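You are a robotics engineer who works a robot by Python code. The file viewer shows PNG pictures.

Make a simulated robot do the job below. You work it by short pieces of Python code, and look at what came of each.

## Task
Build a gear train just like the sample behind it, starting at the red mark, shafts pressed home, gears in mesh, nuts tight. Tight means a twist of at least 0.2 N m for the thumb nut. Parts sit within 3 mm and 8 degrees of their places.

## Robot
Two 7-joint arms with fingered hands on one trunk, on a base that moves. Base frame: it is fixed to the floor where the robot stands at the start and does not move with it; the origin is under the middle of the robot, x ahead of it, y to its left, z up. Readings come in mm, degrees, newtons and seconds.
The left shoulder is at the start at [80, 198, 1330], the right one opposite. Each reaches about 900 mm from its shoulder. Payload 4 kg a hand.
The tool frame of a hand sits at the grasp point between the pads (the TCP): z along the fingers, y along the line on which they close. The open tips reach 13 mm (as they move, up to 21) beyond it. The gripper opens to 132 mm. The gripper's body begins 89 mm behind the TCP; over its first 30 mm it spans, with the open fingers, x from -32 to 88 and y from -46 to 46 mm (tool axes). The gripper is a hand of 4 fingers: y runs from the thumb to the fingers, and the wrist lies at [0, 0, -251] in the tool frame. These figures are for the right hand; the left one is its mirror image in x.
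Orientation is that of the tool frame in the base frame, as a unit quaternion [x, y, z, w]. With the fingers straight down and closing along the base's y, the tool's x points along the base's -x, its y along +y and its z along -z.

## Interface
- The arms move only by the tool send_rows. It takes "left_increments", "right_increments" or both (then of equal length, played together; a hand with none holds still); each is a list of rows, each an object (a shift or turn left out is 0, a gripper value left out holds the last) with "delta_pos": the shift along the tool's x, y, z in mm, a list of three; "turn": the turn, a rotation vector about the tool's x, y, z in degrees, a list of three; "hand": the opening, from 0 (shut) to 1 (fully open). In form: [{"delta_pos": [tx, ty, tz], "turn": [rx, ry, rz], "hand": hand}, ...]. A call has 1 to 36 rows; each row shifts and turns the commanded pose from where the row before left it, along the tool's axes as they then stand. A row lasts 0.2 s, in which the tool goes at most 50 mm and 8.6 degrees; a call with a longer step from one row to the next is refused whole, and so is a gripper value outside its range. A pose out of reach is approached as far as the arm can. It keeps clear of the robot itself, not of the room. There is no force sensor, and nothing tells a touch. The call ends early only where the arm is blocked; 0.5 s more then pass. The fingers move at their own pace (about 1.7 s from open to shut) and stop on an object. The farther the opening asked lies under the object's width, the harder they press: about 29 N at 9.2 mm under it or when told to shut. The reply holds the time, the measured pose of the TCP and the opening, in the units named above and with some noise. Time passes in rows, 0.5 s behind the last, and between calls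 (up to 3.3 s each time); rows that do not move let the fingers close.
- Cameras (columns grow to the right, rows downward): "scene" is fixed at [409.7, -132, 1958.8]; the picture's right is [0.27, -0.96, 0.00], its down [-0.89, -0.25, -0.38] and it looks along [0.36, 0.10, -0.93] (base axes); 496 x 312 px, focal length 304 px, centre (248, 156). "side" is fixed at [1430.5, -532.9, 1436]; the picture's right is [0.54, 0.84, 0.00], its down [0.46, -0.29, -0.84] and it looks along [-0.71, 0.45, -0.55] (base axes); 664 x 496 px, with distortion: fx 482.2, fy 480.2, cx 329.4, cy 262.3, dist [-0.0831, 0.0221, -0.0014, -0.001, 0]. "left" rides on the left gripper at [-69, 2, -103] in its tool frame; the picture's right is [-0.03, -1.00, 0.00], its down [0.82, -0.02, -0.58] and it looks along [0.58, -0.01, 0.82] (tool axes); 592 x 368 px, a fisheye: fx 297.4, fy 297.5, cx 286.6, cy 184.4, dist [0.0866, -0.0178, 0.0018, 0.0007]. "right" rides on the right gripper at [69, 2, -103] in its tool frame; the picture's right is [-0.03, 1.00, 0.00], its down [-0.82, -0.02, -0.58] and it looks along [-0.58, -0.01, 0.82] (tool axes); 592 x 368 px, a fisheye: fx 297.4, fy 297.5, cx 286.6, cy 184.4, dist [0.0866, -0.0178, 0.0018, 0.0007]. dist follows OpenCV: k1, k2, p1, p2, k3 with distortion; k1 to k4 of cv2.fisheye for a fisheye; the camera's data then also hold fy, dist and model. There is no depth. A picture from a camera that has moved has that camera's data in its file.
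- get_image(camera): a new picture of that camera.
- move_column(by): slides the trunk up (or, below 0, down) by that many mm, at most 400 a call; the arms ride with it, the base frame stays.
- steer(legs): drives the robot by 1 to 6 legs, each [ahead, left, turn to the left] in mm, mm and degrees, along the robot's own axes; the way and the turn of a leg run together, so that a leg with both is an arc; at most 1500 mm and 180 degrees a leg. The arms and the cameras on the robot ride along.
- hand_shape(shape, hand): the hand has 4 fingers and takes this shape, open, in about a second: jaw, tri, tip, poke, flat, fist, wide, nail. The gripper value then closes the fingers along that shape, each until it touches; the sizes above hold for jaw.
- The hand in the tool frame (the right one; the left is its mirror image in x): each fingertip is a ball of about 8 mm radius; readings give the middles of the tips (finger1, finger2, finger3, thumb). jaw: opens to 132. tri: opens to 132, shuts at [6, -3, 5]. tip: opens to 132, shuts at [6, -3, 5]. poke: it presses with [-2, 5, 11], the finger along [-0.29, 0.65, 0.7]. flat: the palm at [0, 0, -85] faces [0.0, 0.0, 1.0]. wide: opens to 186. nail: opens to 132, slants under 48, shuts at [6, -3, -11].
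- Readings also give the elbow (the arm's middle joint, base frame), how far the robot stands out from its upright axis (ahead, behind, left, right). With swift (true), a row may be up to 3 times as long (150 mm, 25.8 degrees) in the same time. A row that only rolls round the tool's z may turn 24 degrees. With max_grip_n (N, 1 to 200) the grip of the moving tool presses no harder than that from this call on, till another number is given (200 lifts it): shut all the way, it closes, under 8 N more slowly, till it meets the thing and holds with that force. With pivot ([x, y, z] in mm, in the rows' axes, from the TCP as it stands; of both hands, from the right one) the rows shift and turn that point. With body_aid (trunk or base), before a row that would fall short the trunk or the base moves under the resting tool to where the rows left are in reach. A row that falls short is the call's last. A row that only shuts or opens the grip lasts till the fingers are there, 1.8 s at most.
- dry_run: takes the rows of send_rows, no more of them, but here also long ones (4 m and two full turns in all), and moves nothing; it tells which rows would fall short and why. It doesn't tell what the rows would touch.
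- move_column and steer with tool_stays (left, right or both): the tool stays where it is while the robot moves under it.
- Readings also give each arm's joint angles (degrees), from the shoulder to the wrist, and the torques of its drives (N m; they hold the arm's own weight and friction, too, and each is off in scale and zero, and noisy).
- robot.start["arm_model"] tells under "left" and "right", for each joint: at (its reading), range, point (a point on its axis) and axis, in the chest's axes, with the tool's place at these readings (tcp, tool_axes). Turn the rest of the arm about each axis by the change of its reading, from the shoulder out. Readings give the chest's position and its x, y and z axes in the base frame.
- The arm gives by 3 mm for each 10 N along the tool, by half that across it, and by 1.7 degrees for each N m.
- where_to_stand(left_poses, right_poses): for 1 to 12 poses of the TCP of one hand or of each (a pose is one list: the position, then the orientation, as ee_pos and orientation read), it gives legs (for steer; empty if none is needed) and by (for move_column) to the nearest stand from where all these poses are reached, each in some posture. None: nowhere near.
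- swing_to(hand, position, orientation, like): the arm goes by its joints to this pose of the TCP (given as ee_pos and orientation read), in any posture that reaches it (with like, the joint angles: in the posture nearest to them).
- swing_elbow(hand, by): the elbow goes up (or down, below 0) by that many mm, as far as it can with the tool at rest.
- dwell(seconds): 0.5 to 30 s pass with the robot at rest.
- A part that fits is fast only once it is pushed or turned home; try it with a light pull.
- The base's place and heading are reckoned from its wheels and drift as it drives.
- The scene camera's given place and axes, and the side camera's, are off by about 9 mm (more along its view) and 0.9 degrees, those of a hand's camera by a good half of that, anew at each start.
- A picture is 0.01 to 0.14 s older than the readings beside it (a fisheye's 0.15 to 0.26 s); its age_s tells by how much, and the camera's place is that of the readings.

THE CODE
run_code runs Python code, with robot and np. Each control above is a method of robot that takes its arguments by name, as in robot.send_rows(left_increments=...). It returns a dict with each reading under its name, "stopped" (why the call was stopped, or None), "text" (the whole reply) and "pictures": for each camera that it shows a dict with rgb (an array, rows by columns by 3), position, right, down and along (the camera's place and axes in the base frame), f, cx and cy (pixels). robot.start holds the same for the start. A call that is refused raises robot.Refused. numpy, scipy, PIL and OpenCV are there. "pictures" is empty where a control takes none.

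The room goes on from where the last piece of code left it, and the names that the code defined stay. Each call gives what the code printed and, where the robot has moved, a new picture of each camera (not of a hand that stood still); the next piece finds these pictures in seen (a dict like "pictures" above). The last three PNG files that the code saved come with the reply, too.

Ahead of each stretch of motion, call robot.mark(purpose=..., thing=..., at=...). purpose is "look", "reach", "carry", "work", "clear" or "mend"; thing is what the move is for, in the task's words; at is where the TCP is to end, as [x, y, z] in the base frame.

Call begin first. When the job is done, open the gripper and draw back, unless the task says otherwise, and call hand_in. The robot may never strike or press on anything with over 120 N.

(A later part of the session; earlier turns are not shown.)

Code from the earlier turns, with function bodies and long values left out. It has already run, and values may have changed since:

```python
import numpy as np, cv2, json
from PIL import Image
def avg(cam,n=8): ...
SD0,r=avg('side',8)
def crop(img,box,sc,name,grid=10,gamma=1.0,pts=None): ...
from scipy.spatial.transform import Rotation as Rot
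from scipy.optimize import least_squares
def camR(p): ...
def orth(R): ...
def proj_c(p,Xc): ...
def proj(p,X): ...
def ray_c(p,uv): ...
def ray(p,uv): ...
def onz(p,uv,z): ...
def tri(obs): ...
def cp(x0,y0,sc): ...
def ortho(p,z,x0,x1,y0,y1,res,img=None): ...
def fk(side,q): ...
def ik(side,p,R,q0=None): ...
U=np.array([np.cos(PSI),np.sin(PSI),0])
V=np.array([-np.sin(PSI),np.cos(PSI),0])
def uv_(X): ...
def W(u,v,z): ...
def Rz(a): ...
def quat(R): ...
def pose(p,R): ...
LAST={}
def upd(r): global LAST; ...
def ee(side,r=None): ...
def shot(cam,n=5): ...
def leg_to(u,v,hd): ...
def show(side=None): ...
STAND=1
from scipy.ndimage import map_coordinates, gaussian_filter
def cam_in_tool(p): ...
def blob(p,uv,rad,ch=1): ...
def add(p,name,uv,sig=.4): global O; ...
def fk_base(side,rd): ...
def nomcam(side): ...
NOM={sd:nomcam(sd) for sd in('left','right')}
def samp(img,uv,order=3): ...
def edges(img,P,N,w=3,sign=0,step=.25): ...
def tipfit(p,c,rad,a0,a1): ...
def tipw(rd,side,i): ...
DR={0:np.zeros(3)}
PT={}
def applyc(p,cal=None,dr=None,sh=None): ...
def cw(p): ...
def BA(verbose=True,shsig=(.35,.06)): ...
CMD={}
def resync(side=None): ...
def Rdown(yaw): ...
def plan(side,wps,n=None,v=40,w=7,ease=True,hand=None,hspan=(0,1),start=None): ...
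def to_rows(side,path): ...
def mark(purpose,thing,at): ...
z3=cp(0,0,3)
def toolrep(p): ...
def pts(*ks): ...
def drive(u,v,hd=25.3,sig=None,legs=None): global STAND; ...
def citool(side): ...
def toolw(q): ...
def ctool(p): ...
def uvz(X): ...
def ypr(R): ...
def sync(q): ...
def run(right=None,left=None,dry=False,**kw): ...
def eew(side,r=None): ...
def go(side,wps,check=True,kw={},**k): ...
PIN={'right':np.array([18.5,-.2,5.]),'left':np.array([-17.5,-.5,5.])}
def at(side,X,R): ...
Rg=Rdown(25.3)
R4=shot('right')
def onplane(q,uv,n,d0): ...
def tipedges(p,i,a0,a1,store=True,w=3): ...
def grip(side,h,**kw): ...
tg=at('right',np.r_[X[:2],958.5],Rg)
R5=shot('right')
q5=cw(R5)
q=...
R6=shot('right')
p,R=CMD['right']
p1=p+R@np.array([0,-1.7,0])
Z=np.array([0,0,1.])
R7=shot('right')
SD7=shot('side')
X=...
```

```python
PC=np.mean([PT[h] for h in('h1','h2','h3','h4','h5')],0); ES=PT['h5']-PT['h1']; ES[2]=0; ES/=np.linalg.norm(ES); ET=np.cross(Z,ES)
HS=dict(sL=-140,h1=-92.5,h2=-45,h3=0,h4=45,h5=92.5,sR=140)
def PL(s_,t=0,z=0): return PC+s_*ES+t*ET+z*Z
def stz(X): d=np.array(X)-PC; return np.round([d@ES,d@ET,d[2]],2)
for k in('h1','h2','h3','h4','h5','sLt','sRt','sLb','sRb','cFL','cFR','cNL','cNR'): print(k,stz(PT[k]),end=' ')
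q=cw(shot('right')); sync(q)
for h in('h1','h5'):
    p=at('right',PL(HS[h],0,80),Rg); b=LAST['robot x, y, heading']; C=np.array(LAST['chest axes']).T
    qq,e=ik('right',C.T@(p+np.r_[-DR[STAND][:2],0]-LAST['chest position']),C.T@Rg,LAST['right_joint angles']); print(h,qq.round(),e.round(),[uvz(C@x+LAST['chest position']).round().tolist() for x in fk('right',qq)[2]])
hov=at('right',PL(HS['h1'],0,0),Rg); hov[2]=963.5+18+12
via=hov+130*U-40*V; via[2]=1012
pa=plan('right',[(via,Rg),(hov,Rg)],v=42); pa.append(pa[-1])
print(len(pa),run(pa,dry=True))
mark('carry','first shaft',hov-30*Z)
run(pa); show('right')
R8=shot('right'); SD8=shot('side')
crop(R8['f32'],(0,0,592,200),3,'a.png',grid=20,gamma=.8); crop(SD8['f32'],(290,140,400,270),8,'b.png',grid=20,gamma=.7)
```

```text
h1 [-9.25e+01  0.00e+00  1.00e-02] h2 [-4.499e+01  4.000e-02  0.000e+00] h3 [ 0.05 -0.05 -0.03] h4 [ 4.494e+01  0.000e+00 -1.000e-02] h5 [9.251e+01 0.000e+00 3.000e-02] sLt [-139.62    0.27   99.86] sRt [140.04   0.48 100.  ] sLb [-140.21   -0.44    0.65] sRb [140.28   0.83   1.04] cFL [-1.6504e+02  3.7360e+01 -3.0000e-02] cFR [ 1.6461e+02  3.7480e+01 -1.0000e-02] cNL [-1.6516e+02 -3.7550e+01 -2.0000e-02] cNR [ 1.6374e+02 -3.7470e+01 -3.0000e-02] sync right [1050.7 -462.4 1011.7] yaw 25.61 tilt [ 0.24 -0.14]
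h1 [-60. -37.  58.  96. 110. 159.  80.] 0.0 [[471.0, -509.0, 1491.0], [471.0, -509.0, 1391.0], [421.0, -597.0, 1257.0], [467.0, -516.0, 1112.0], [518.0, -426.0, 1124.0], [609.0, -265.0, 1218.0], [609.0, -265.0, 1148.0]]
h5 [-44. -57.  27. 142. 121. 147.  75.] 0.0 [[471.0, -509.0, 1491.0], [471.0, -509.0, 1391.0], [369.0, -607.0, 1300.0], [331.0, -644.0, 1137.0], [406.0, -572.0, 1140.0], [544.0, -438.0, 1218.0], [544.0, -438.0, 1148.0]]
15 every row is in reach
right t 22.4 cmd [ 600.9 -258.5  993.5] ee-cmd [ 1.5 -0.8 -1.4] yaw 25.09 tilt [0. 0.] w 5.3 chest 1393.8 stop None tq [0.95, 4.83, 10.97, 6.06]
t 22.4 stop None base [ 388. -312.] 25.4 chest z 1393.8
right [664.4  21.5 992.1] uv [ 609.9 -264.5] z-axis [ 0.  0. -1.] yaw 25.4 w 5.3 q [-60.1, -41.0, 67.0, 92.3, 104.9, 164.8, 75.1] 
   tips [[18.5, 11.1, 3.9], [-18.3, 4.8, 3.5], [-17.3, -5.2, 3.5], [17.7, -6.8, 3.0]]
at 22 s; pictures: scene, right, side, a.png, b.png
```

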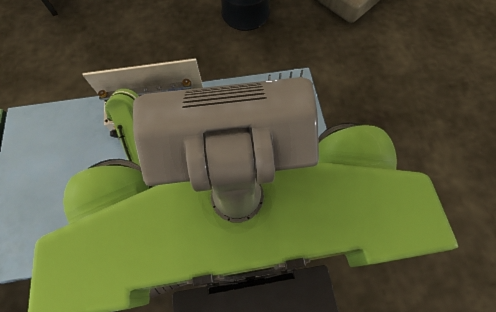

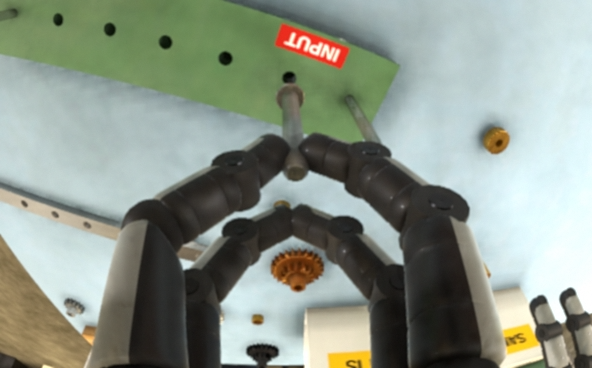

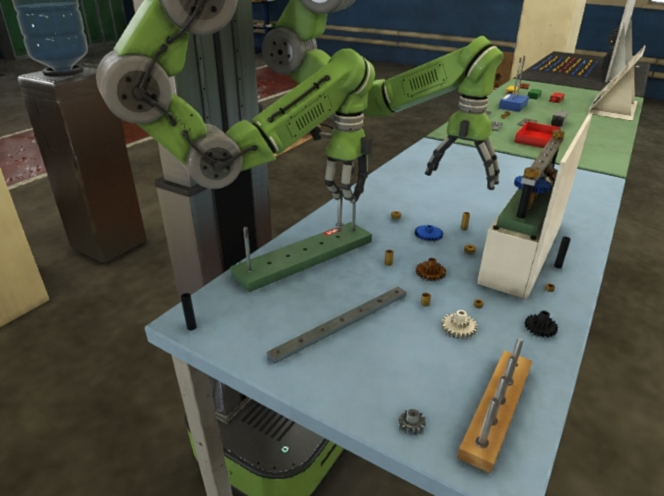

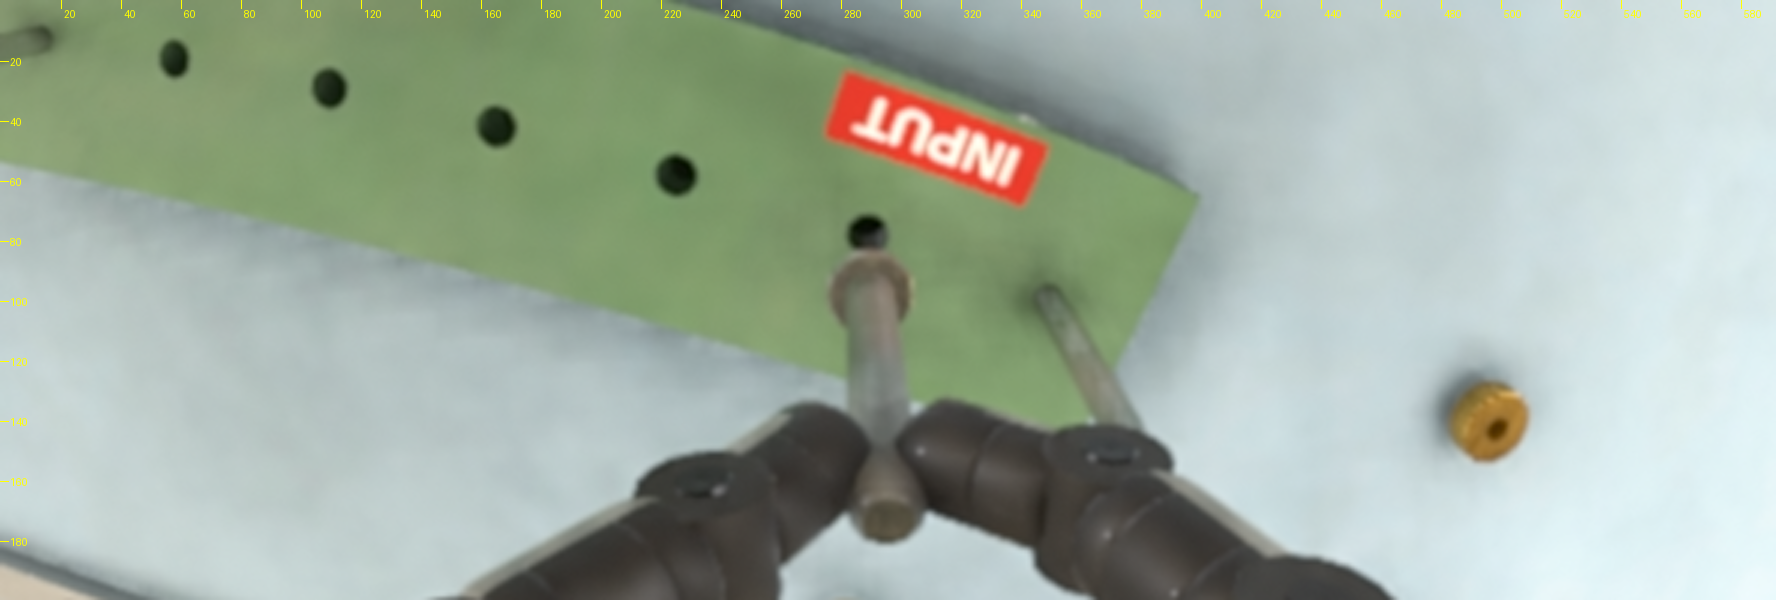

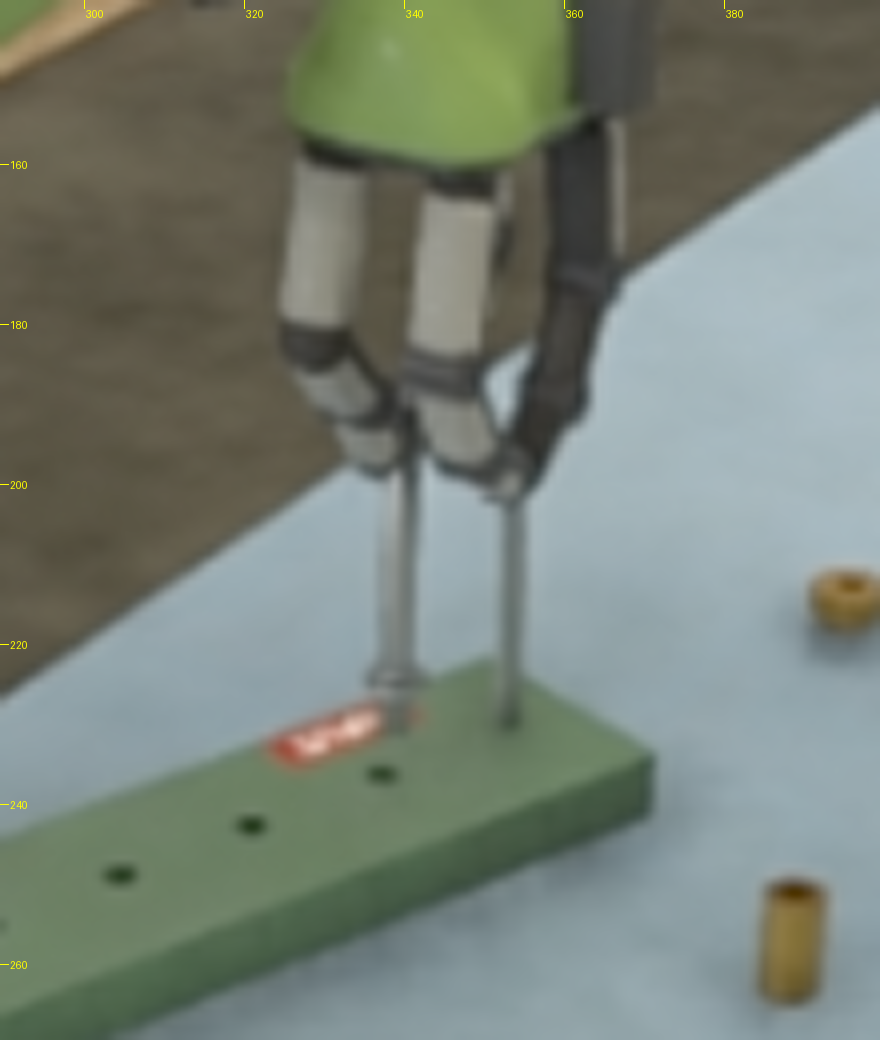

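```python
def seg(a,b,n): 
    a=np.array(a,float);b=np.array(b,float); t=(np.arange(n)+.5)/n; return a+np.outer(t,b-a),np.tile((b-a)/np.linalg.norm(b-a),(n,1))
def circ(c,r,n,a0=0,a1=360):
    a=np.radians(a0+(a1-a0)*(np.arange(n)+.5)/n); return np.array(c)+r*np.c_[np.cos(a),np.sin(a),0*a],np.c_[-np.sin(a),np.cos(a),0*a]
def loop(C,step):
    o=[seg(C[i],C[(i+1)%len(C)],max(2,int(np.linalg.norm(C[i]-C[(i+1)%len(C)])/step))) for i in range(len(C))]
    return np.concatenate([x[0] for x in o]),np.concatenate([x[1] for x in o])
def pn(q,X,T):
    P=proj(q,X); D=proj(q,X+T*.3)-P; D/=np.linalg.norm(D,axis=1)[:,None]; return P,np.c_[D[:,1],-D[:,0]]   # N: for CCW (from above) loops this points inward
def moved(q,x,c):
    R=Rot.from_rotvec(np.radians(x[3:6])).as_matrix(); o=dict(q); o['position']=c+R@(q['position']-c)+x[:3]; o['right'],o['down'],o['along']=(R@camR(q)).T; return o
def green(img): return img[:,:,1]-.5*(img[:,:,0]+img[:,:,2])
FREE=['h1','h2','h3','h4','h5']; LABEL=None; RH=4.3
def isgreen(img,P):
    c=np.stack([samp(img[:,:,k],P,1) for k in range(3)],-1); return (c[:,1]>c[:,2]*1.22)&(c[:,1]>c[:,0]*1.08)&(c[:,1]>35)
def locate(q,skip=(),draw=None,ws=(7,3,2,2),verbose=True):
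    img=q['f32']; H,Wd=img.shape[:2]; parts=[]
    X,T=loop([PL(-165,-37.5),PL(165,-37.5),PL(165,37.5),PL(-165,37.5)],3); parts.append((X,T,np.zeros(len(X))))
    for h in FREE:
        if h not in skip: X,T=circ(PL(HS[h]),RH,20); parts.append((X,-T,np.ones(len(X))))
    if LABEL is not None: X,T=loop([PL(*c) for c in LABEL],2); parts.append((X,-T,np.full(len(X),2)))
    X,T,K=[np.concatenate([p[i] for p in parts]) for i in range(3)]
    x=np.zeros(9); c=toolw(q)[0] if q['cam'] in NOM else PC; gi=gaussian_filter(img,(.4,.4,0))
    for w in ws:
        qq=moved(q,x,c); P,N=pn(qq,X,T)
        Pi=proj(qq,X+np.cross(Z,T)*.3)-P; N*=np.sign((N*Pi).sum(1))[:,None]     # N points to the green side
        ok=(P[:,0]>6)&(P[:,0]<Wd-7)&(P[:,1]>5)&(P[:,1]<H-6)&(((X-qq['position'])@qq['along'])>0)
        E=P.copy(); st=np.zeros(len(P)); E[ok],st[ok]=edges(gi,P[ok],N[ok],w=w+.5)
        ok&=(st>8)&isgreen(img,E+2.5*N)&~isgreen(img,E-2.2*N)
        side=(K==0)&(((qq['position']-X)*np.cross(T,Z)).sum(1)>2); ok&=~side     # side face in view: skip
        def f(x_):
            e=((proj(moved(q,x_,c),X[ok])-E[ok])*N[ok]).sum(1)-x_[6:9][K[ok].astype(int)]
            return np.r_[e/.3,x_[:3]/8,x_[3:5]/.05,x_[5]/.6,x_[6:]/.15]
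        r=least_squares(f,x,loss='cauchy',f_scale=1.0 if w<4 else 4); x=r.x
    qq=moved(q,x,c); e=r.fun[:ok.sum()]*.3; sg=np.sqrt(np.diag(np.linalg.inv(r.jac.T@r.jac)))
    if verbose: print('locate n',[int((ok&(K==k)).sum()) for k in range(3)],'med|e|',np.median(np.abs(e)).round(2),'inl',(np.abs(e)<.5).mean().round(2),'shift',uvz(x[:3]),x[3:6].round(2),'bias',x[6:].round(2),'sig',sg[:3].round(2))
    if draw: crop(img,draw[1],draw[2],draw[0],grid=20,gamma=.8,pts=proj(qq,X[ok]))
    return qq
R8=shot('right'); q=locate(cw(R8),skip=('h1',))
print(uvz(toolw(q)[0]),ypr(toolw(q)[1]))
for c in [(846,70),(1049,145),(1023,207),(824,134)]: print(stz(onz(q,z3(*c),PC[2])))
for h,c in dict(h2=(676,174),h3=(496,126),h4=(329,88),h5=(174,58)).items(): print(h,stz(onz(q,blob(R8,z3(*c),7),PC[2])))
q=locate(cw(R8),skip=('h1',),draw=('a.png',(0,0,420,160),4))
crop(R8['f32'],(260,60,330,190),10,'b.png',grid=10,gamma=.8)
```

```text
locate n [92, 65, 0] med|e| 0.09 inl 0.94 shift [ 1.5 -0.5  0.1] [0.33 0.   0.19] bias [ 0.51 -0.66  0.  ] sig [0.14 0.2  0.19]
[ 603.5 -259.2  994.1] yaw 25.22 tilt [0.12 0.3 ]
[-75.18 -35.21   0.  ]
[-125.02  -35.27    0.  ]
[-125.13  -19.29    0.  ]
[-75.11 -19.74   0.  ]
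h2 [-45.11  -0.09   0.  ]
h3 [-0.1  -0.05  0.  ]
h4 [44.8  0.   0. ]
h5 [9.215e+01 6.000e-02 0.000e+00]
locate n [92, 65, 0] med|e| 0.09 inl 0.94 shift [ 1.5 -0.5  0.1] [0.33 0.   0.19] bias [ 0.51 -0.66  0.  ] sig [0.14 0.2  0.19]
at 22 s; pictures: a.png, b.png
```

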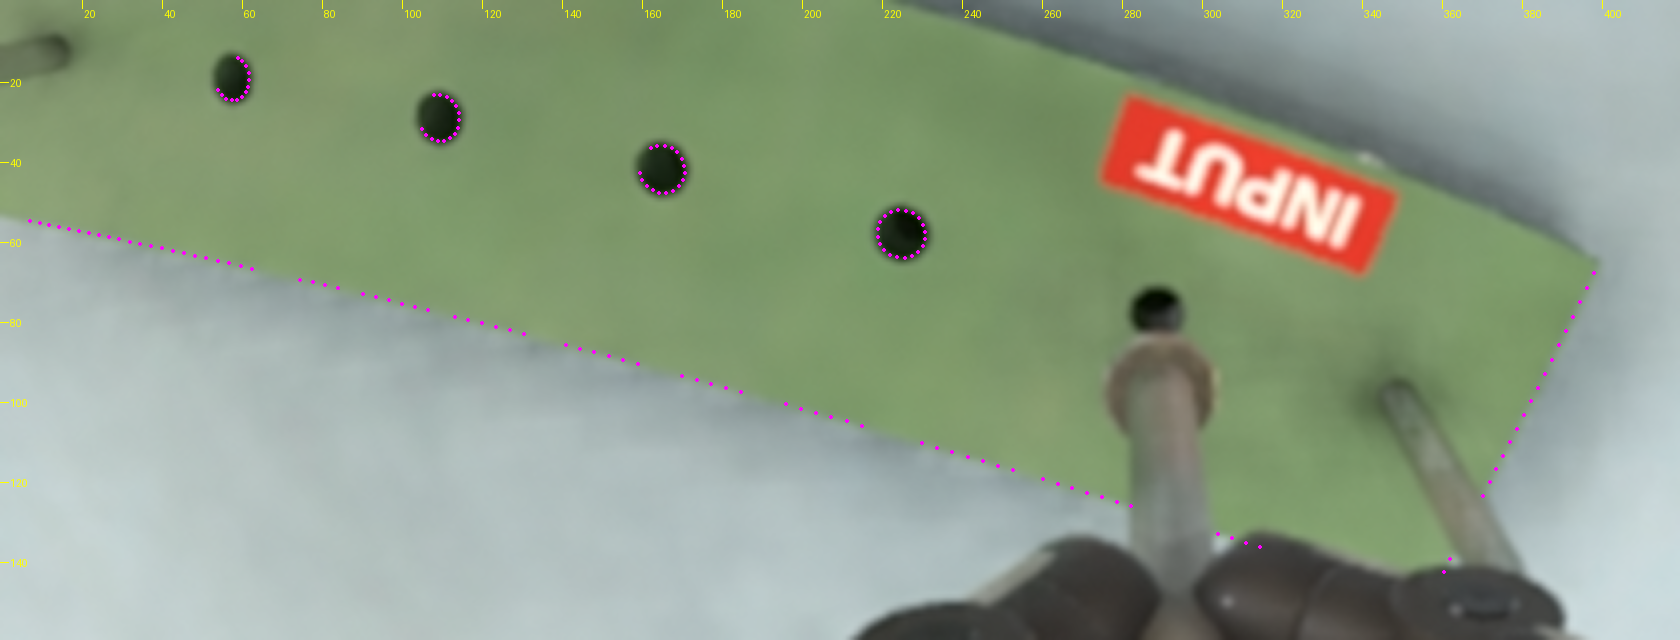

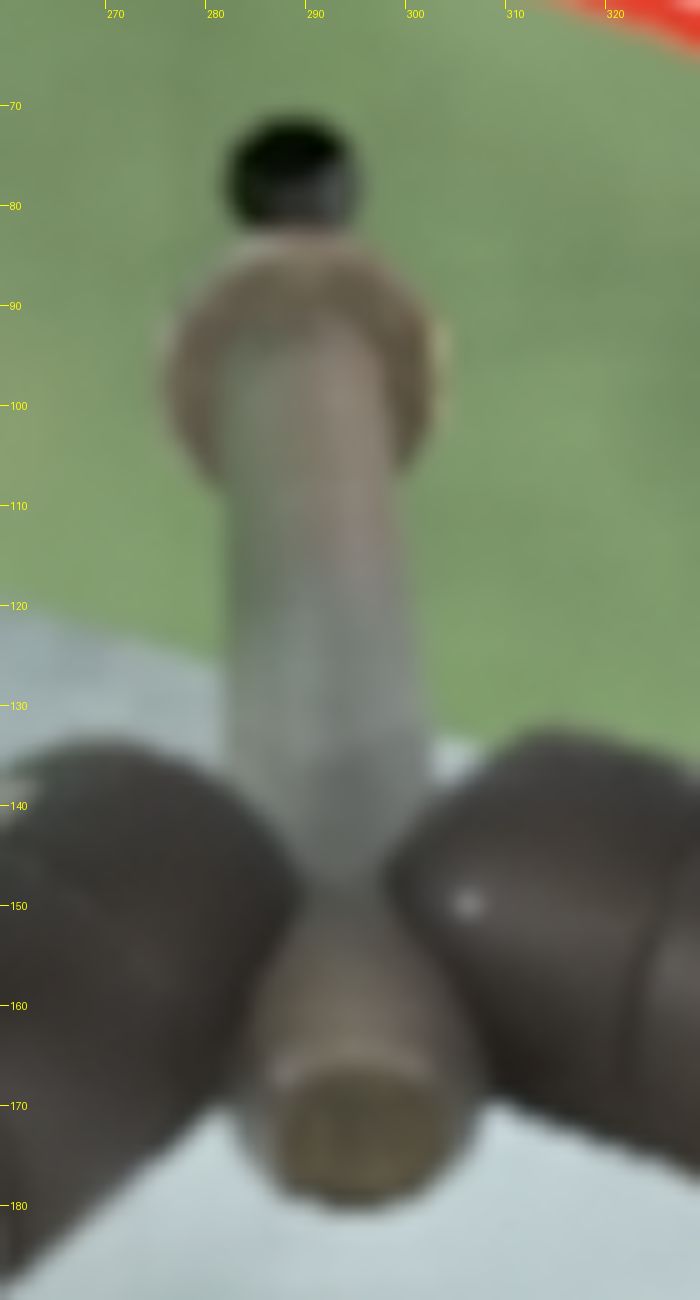

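```python
LABEL=[(-125,-35.3),(-75,-35.3),(-75,-19.5),(-125,-19.5)]
ct=ctool(R5)
for nm,p,top,col in (('R5',R5,(294,164.5),(290,94.5)),('R6',R6,(296,167),(288,95.3)),('R7',R7,(294,172.3),(289,96.5)),('R8',R8,(295,173.3),(289.7,97.7))):
    print(nm,[onz(ct,top,z).round(1) for z in(-6.4,-8.4)],[onz(ct,col,z).round(1) for z in(79.6,77.6)])
q=locate(cw(R8),skip=('h1',)); SD8=shot('side',8); qs=locate(cw(SD8),ws=(2,1.5)); 
sdz=cp(290,140,8)
for h,c in dict(h1=(381,774),h2=(251,825),h3=(120,875)).items(): print(h,blob(SD8,sdz(*c),2.4).round(2),proj(cw(SD8),PL(HS[h])).round(2))
X,e=tri([(q,np.array([289.7,97.7])),(cw(SD8),sdz(396,675))]); print('collar',stz(X),e,'tool',(toolw(q)[1].T@(X-toolw(q)[0])).round(1))
crop(SD8['f32'],(325,180,360,245),20,'a.png',grid=5,gamma=.8,pts=proj(cw(SD8),np.array([PL(-92.5,0,z) for z in range(0,130,10)])))
```

```text
R5 [array([19.4,  1.1, -6.4]), array([20.6,  1.1, -8.4])] [array([18.9,  0.9, 79.6]), array([19.5,  0.9, 77.6])]
R6 [array([18.3,  1.9, -6.4]), array([19.5,  1.8, -8.4])] [array([18.4, -0.3, 79.6]), array([19. , -0.4, 77.6])]
R7 [array([15.9,  1.1, -6.4]), array([17.2,  1.1, -8.4])] [array([17.6,  0.3, 79.6]), array([18.2,  0.2, 77.6])]
R8 [array([15.5,  1.5, -6.4]), array([16.8,  1.4, -8.4])] [array([16.8,  0.7, 79.6]), array([17.5,  0.7, 77.6])]
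locate n [91, 65, 64] med|e| 0.09 inl 0.97 shift [ 1.2 -0.7  0.2] [ 0.45 -0.    0.27] bias [ 0.45 -0.64 -0.17] sig [0.11 0.17 0.16]
locate n [106, 0, 14] med|e| 0.07 inl 0.87 shift [ 1.5 -1.9  0.3] [ 0.   -0.    0.05] bias [-0.41  0.    0.06] sig [6.05 4.43 4.08]
h1 [337.35 236.37] [[337.39 236.31]]
h2 [320.95 242.75] [[320.92 242.64]]
h3 [304.59 248.91] [[304.61 248.91]]
collar [-93.74   3.44  33.58] [array([-0., -0.]), array([ 0., -0.])] tool [17.1  0.7 78.7]
at 22 s; pictures: a.png
```

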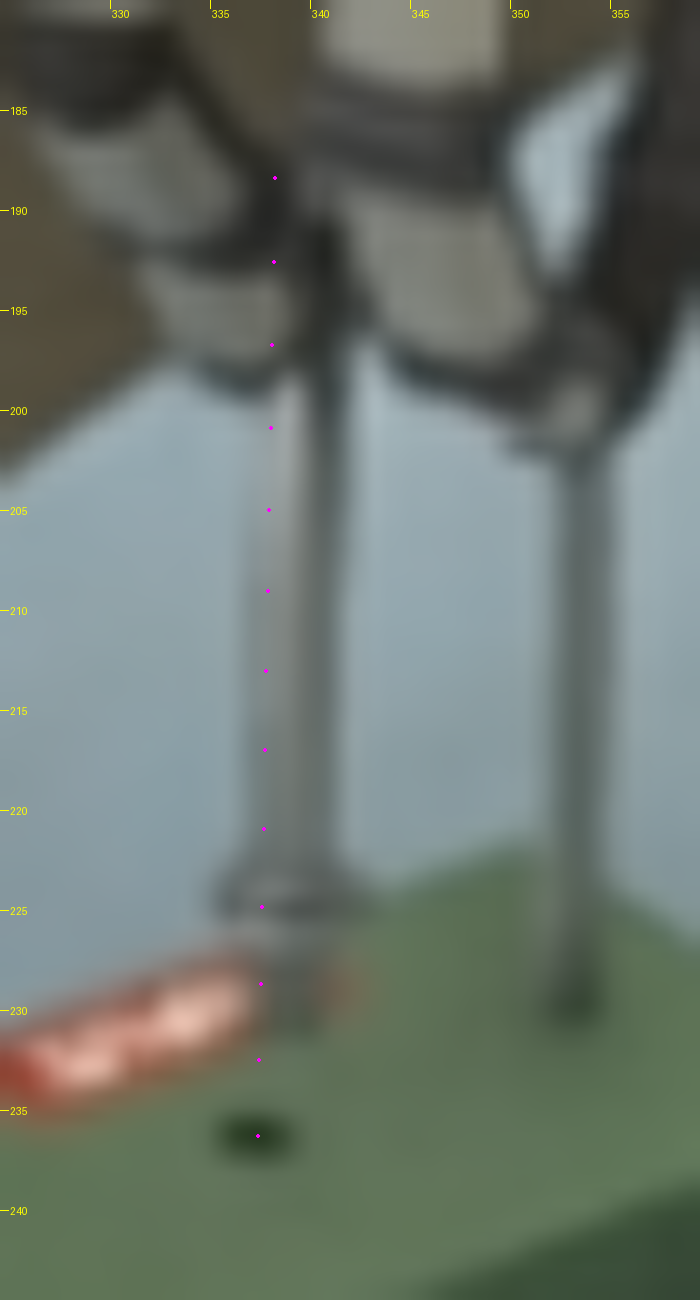

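```python
def fitcyl(q,c0,r,z0,z1,arcs,img=None,sign=0,ws=(4,2,1.5),fitr=False,n=40,thr=3,draw=None,rs=.3):
    """upright cylinder in frame q with silhouette rims z0 (side facing the camera) / z1 (far side); arcs in degrees from the direction to the camera"""
    img=q['f32'] if img is None else img; x=np.r_[c0[:2],r]; H,Wd=img.shape[:2]
    a=np.radians(np.concatenate([np.linspace(a0,a1,max(3,int(n*abs(a1-a0)/180))) for a0,a1 in arcs]))
    d=q['position'][:2]-x[:2]; ac=np.arctan2(d[1],d[0]); nn=np.c_[np.cos(a+ac),np.sin(a+ac)]; zz=np.where(np.cos(a)>0,z0,z1)
    XX=lambda x_,dr=0:np.c_[x_[:2]+(x_[2]+dr)*nn,zz]
    for w in ws:
        P,N=pn(q,XX(x),np.c_[-nn[:,1],nn[:,0],0*a]); N*=np.sign((N*(proj(q,XX(x,.3))-P)).sum(1))[:,None]
        E,st=edges(img,P,N,w=w+.5,sign=sign); ok=(st>thr)&(P[:,0]>2)&(P[:,0]<Wd-3)&(P[:,1]>2)&(P[:,1]<H-3)
        f=lambda x_:np.r_[((proj(q,XX(x_))-E)*N).sum(1)[ok]/.3,(x_[2]-r)/(3 if fitr else rs/3)]
        rr=least_squares(f,x,loss='cauchy',f_scale=1 if w<3 else 3); x=rr.x
    e=np.abs(rr.fun[:-1])*.3
    if draw is not None: draw.extend(list(proj(q,XX(x))))
    return x,(int(ok.sum()),round(float(np.median(e)),2))
def shaft_in_hand(p,zc=78.7,c0=(17.2,.6),top=None,D=None):
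    ct=ctool(p); x,qu=fitcyl(ct,np.array(c0),8,zc+2,zc,[(30,125),(-125,-30)],img=green(p['f32']),sign=1,draw=D,thr=2)
    print('collar in tool',x.round(2),qu); return np.r_[x[:2],zc]
D=[]; col=shaft_in_hand(R8,D=D); top=onz(ct,(295,173.3),-7.3); tip=col+(col-top)*17/86
p,R=toolw(q); print('tip',stz(p+R@tip),'axis tilt',np.degrees([(R@(col-top))@ES/86,(R@(col-top))@ET/86]).round(2))
crop(R8['f32'],(260,60,330,130),10,'a.png',grid=10,gamma=.8,pts=D)
CMD['right']=(p,R)
# turn the shaft upright about its tip while going down
ax=R@(col-top); ax/=np.linalg.norm(ax); Rn=Rot.from_rotvec(np.cross(ax,-Z)).as_matrix()@R
tg=PL(HS['h1'],0,3)-Rn@tip
pa=plan('right',[(tg,Rn)],n=3); pa.append(pa[-1]); run(pa)
```

```text
collar in tool [17.14  0.63  8.96] (42, 0.15)
tip [-93.61   3.3   16.58] axis tilt [ 0.32 -0.46]
right t 23.5 cmd [ 598.8 -259.5  980.8] ee-cmd [-0.2  1.7 -2.9] yaw 24.97 tilt [0.44 0.37] w 5.3 chest 1397.7 stop None tq [1.22, 3.75, 10.46, 6.69]
at 24 s; pictures: scene, right, side, a.png
```

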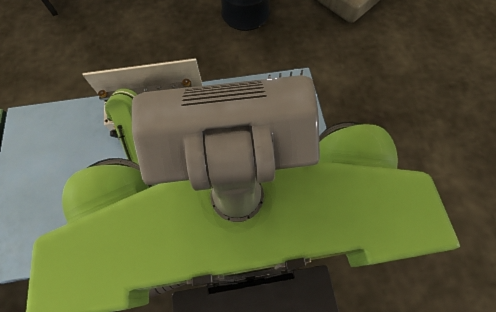

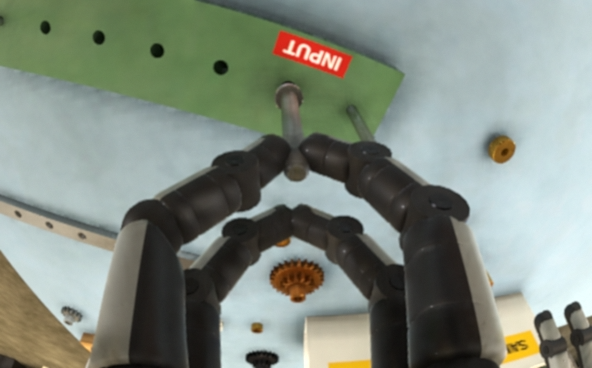

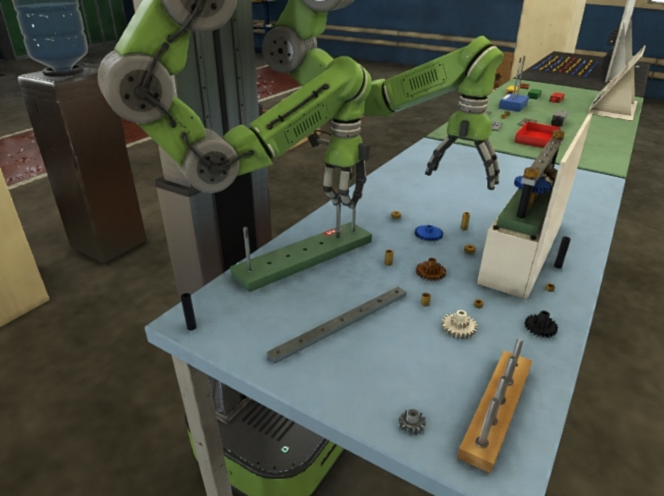

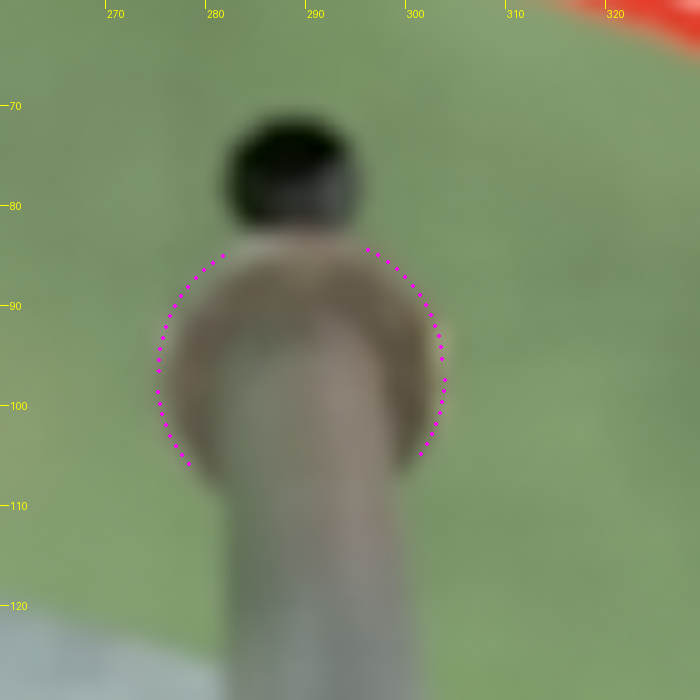

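```python
R9=shot('right'); q=locate(cw(R9),skip=('h1',)); D=[]; col=shaft_in_hand(R9,D=D); tip=col+(col-top)*17/86
p,R=toolw(q); print('tip',stz(p+R@tip),'axis tilt',np.degrees([(R@(col-top))@ES/86,(R@(col-top))@ET/86]).round(2),ypr(R))
crop(R9['f32'],(250,60,330,190),9,'a.png',grid=10,gamma=.8,pts=D+list(proj(q,circ(PL(HS['h1']),4.6,20)[0])))
SD9=shot('side',8); crop(SD9['f32'],(325,180,360,245),18,'b.png',grid=5,gamma=.8,pts=proj(cw(SD9),np.array([PL(-92.5,0,z) for z in range(0,130,10)])))
```

```text
locate n [83, 63, 64] med|e| 0.12 inl 0.96 shift [ 3.5  0.1 -0.2] [ 0.34 -0.01  0.22] bias [ 0.48 -0.7  -0.21] sig [0.1  0.15 0.16]
collar in tool [17.06 -0.17  8.91] (42, 0.14)
tip [-92.57   0.35   2.39] axis tilt [0.41 0.08] yaw 25.23 tilt [0.6  0.66]
at 24 s; pictures: a.png, b.png
```

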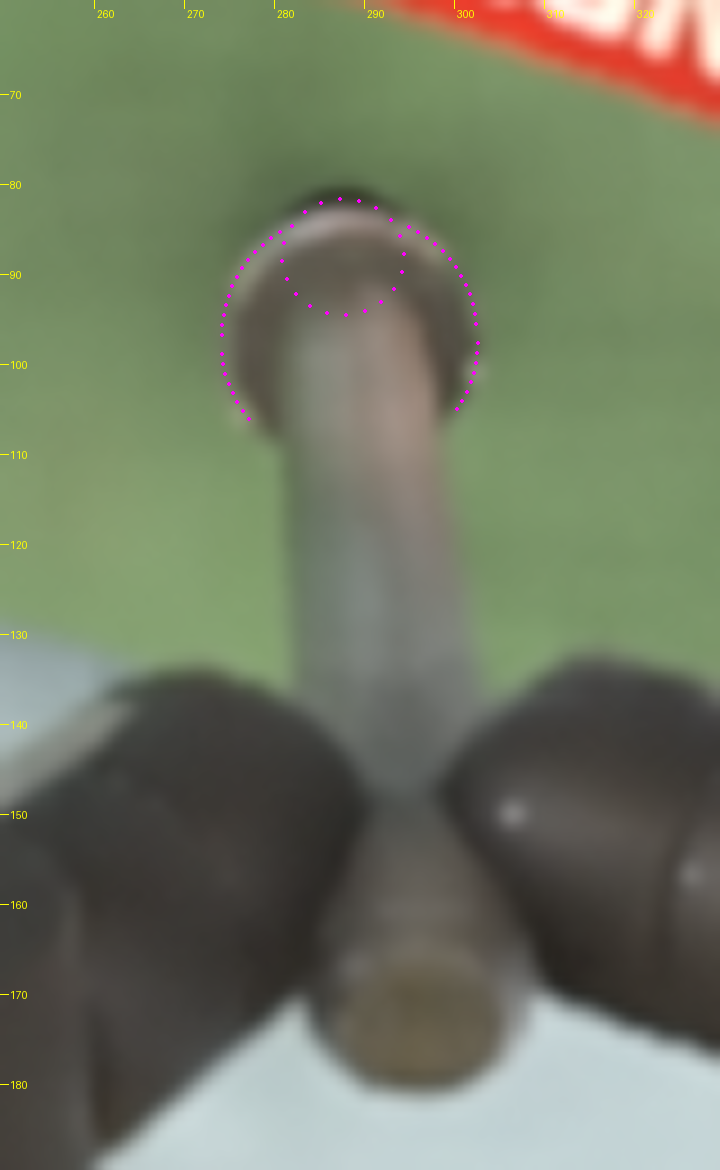

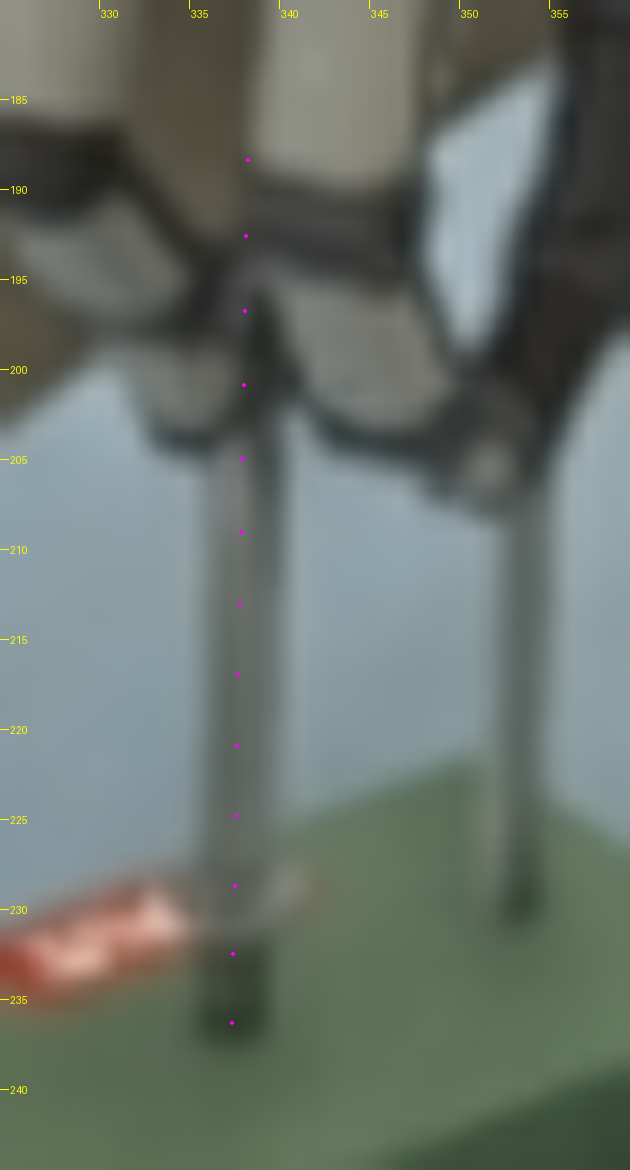

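```python
CMD['right']=(p,R); p0=p.copy(); mark('work','first shaft',p-20*Z)
d=-.3*ET
run(right=[(p+d-3*Z,R,None),(p+d-6*Z,R,None),(p+d-10*Z,R,None),(p+d-14*Z,R,None),(p+d-14*Z,R,None)])
def look_shaft(h,box=(250,60,330,190)):
    global RL,qL
    RL=shot('right'); qL=locate(cw(RL),skip=(h,)); p,R=toolw(qL); print('tool',stz(p),'cmd',stz(CMD['right'][0]),ypr(R),LAST['right_fingertips'])
    S=shot('side',8); c=proj(cw(S),PL(HS[h]))[0]
    a=crop(RL['f32'],box,9,None,grid=10,gamma=.8,pts=list(proj(qL,circ(PL(HS[h],0,2),9,24)[0]))+list(proj(qL,circ(PL(HS[h],0,88),3,10)[0])))
    b=crop(S['f32'],(c[0]-15,c[1]-55,c[0]+20,c[1]+10),18,None,grid=5,gamma=.8,pts=proj(cw(S),np.array([PL(HS[h],0,z) for z in range(0,130,10)])))
    im=Image.new('RGB',(a.width+b.width,max(a.height,b.height))); im.paste(a,(0,0)); im.paste(b,(a.width,0)); im.save('a.png')
look_shaft('h1')
```

```text
right t 24.7 cmd [ 599.  -258.8  966.1] ee-cmd [-0.7 -0.1 -1.7] yaw 25.08 tilt [0.44 0.37] w 5.3 chest 1397.7 stop None tq [0.66, 4.47, 10.1, 6.47]
locate n [78, 63, 64] med|e| 0.11 inl 0.98 shift [ 2.  -0.6  1.2] [ 0.43 -0.    0.29] bias [ 0.47 -0.8  -0.22] sig [0.08 0.12 0.14]
tool [-97.44  15.85  84.91] cmd [-97.66  15.5   84.26] yaw 25.32 tilt [0.58 0.72] [[18.5, 11.1, 3.9], [-18.3, 4.8, 3.5], [-17.3, -5.2, 3.5], [17.7, -6.8, 3.0]]
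at 25 s; pictures: scene, right, side, a.png
```

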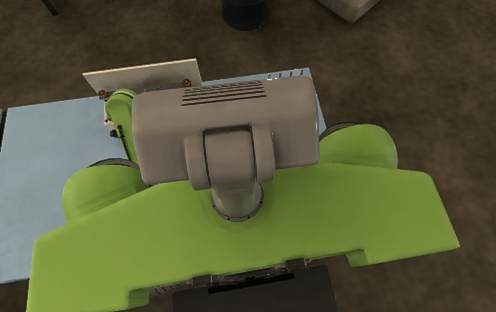

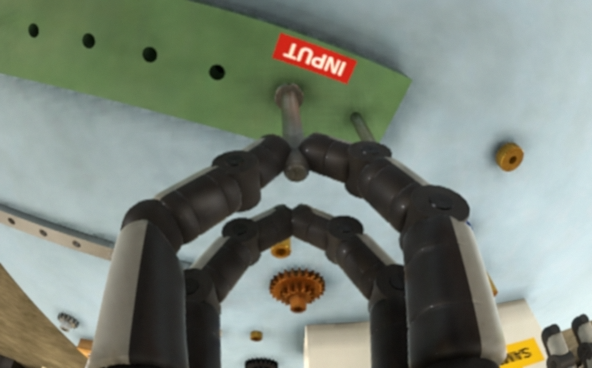

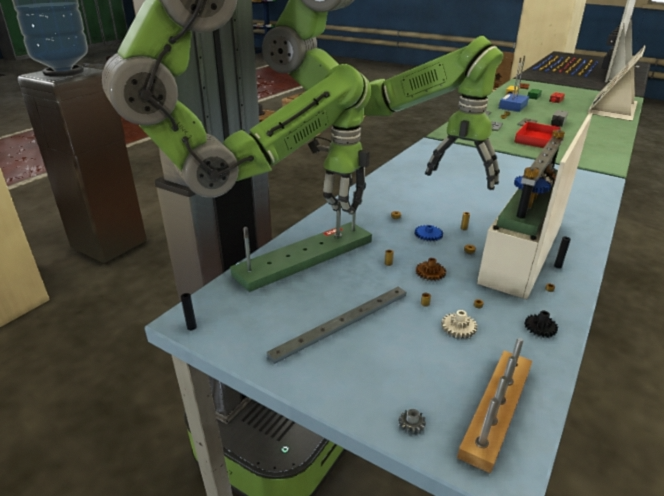

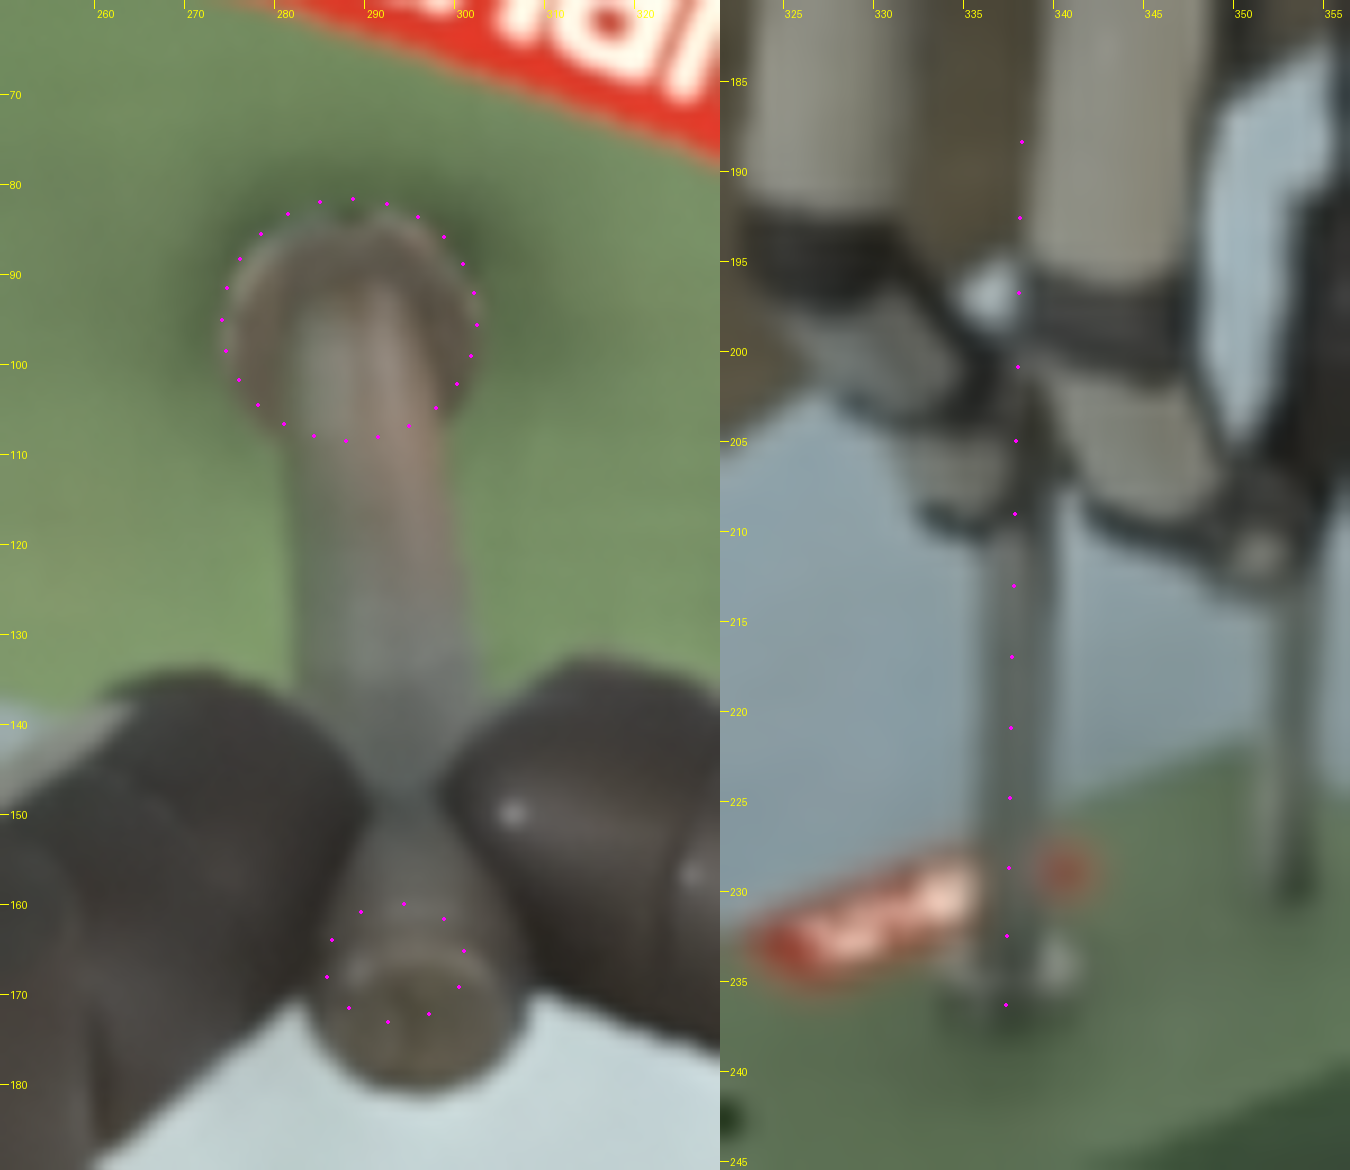

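```python
p,R=CMD['right']
run(right=[(p-4*Z,R,None),(p-8*Z,R,None),(p-12*Z,R,None),(p-12*Z,R,None),(p-12*Z,R,None)])
look_shaft('h1')
```

```text
right t 26.1 cmd [ 599.  -258.8  954.1] ee-cmd [-2.8 -0.1 -0.3] yaw 25.09 tilt [0.13 0.56] w 4.5 chest 1398.4 stop None tq [1.75, 5.34, 9.8, 6.44]
locate n [71, 65, 64] med|e| 0.12 inl 0.98 shift [-2.1  0.7 -0.9] [ 0.26 -0.02  1.29] bias [ 0.49 -0.85 -0.19] sig [0.08 0.1  0.13]
tool [-96.39   8.19  72.57] cmd [-97.66  15.5   72.26] yaw 26.44 tilt [0.23 0.75] [[17.8, 5.7, 1.4], [-18.3, 4.8, 3.5], [-17.3, -5.2, 3.5], [19.2, -0.7, -0.1]]
at 26 s; pictures: scene, right, side, a.png
```

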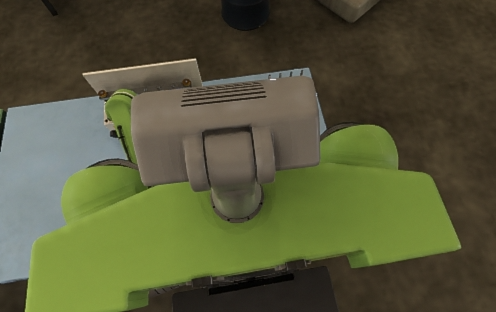

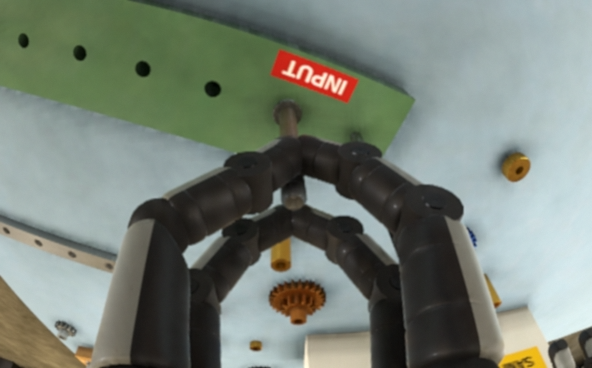

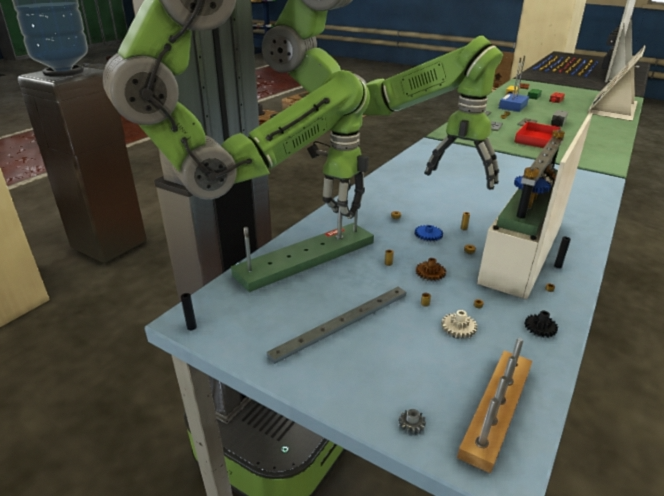

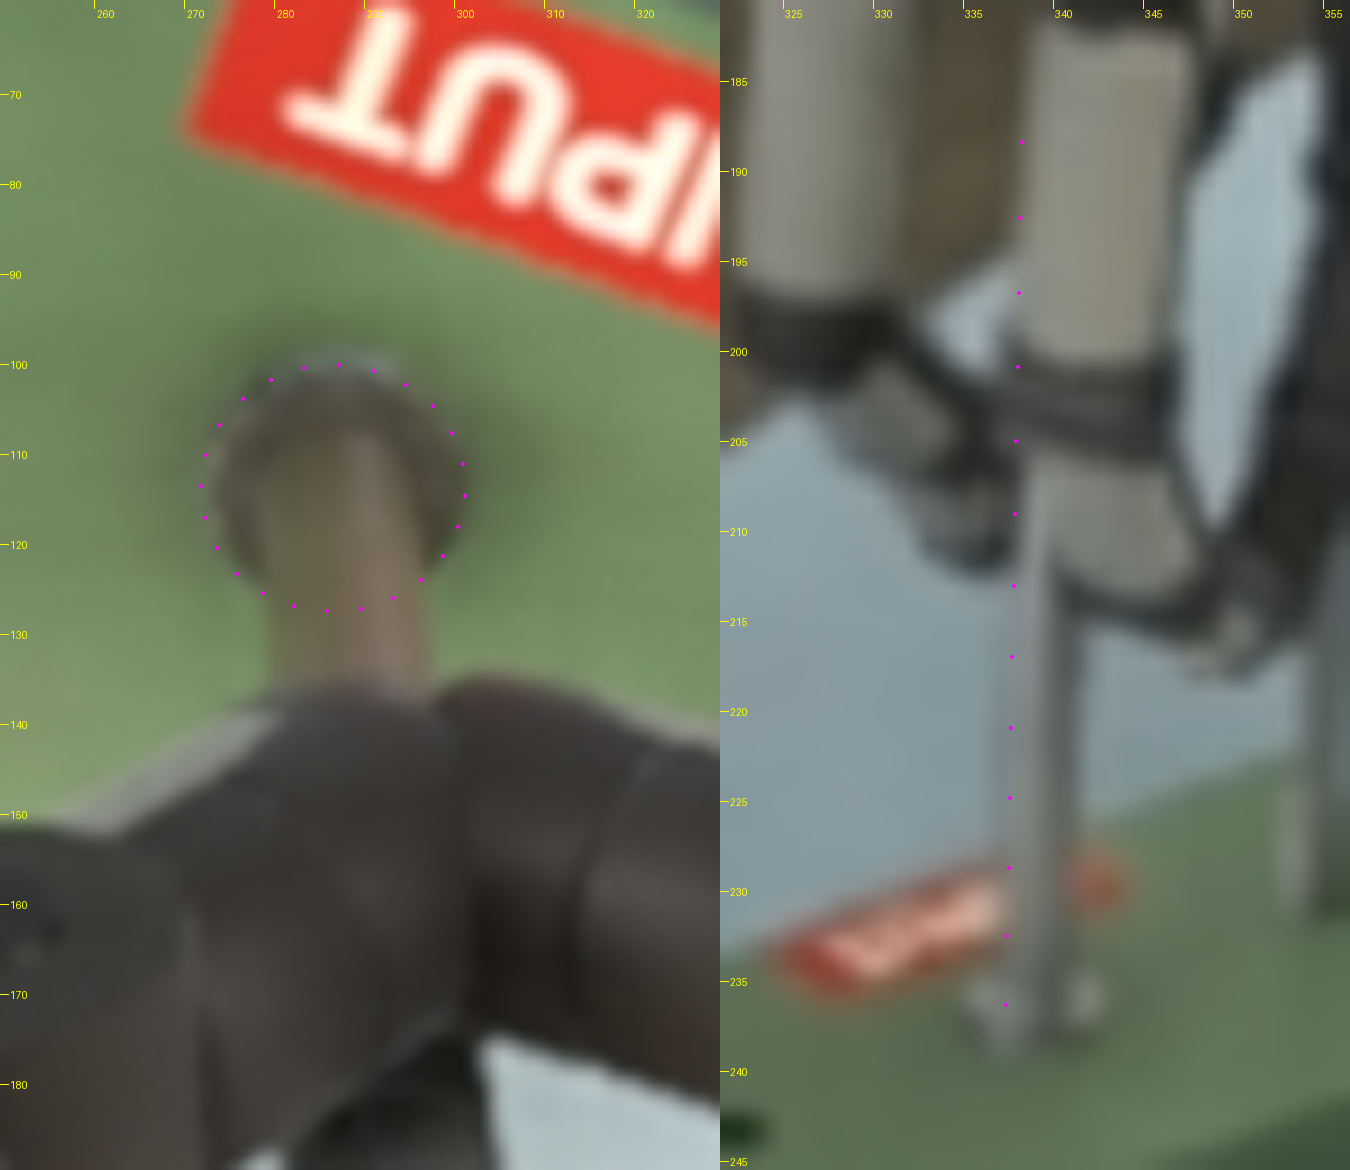

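```python
def replate(S=None,draw=None):
    """plate pose from the fixed side camera (x, y, yaw), relative to the first picture"""
    global PC,ES,ET
    S=cw(shot('side',8)) if S is None else S
    def fit(S,PC0,ES0):
        img=S['f32']; x=np.zeros(3); ET0=np.cross(Z,ES0)
        C=np.array([[-165,-37.5,0],[165,-37.5,0],[165,37.5,0],[-165,37.5,0.]])
        L=[seg(C[0],C[1],80),seg(C[3],C[0],20),seg(C[1]-22*Z,C[2]-22*Z,20),seg(C[2]-22*Z,C[3]-22*Z,80),seg(C[3],C[3]-22*Z,8),seg(C[1],C[1]-22*Z,8)]
        Xl=np.concatenate([l[0] for l in L]); Tl=np.concatenate([l[1] for l in L])
        def XW(x_): B=Rz(x_[2])@np.c_[ES0,ET0,Z]; return PC0+x_[0]*ES0+x_[1]*ET0+Xl@B.T,Tl@B.T
        g=green(img)
        for w in(5,2,1.5):
            P,N=pn(S,*XW(x)); E,st=edges(g,P,N,w=w+.5); ok=st>2
            r=least_squares(lambda x_:((proj(S,XW(x_)[0])-E)*N).sum(1)[ok]/.2,x,loss='cauchy'); x=r.x
        return x,np.median(np.abs(r.fun))*.2
    global PL0
    if 'PL0' not in globals(): PL0=(PC.copy(),ES.copy(),fit(cw(SD0),PC,ES)[0])
    x,e=fit(S,PC,ES); x=x-PL0[2]; print('plate moved',x.round(2),'res',round(e,2))
    PC=PC+x[0]*ES+x[1]*ET; ES=Rz(x[2])@ES; ET=np.cross(Z,ES)
replate()
RL=shot('right'); qL=locate(cw(RL),skip=('h1',)); p,R=toolw(qL); print(stz(p),ypr(R))
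crop(RL['f32'],(230,80,350,230),9,'a.png',grid=10,gamma=.6,pts=list(proj(qL,circ(PL(HS['h1'],0,2),9,24)[0]))+list(proj(qL,circ(PL(HS['h1'],0,88),3,10)[0])))
```

```text
plate moved [-0.27  3.55 -1.13] res 0.18
locate n [70, 63, 64] med|e| 0.12 inl 0.97 shift [ 3.1 -1.2 -0.9] [ 0.27 -0.02  0.17] bias [ 0.5  -0.85 -0.19] sig [0.09 0.1  0.13]
[-96.37   8.18  72.6 ] yaw 25.32 tilt [0.25 0.75]
at 26 s; pictures: a.png
```

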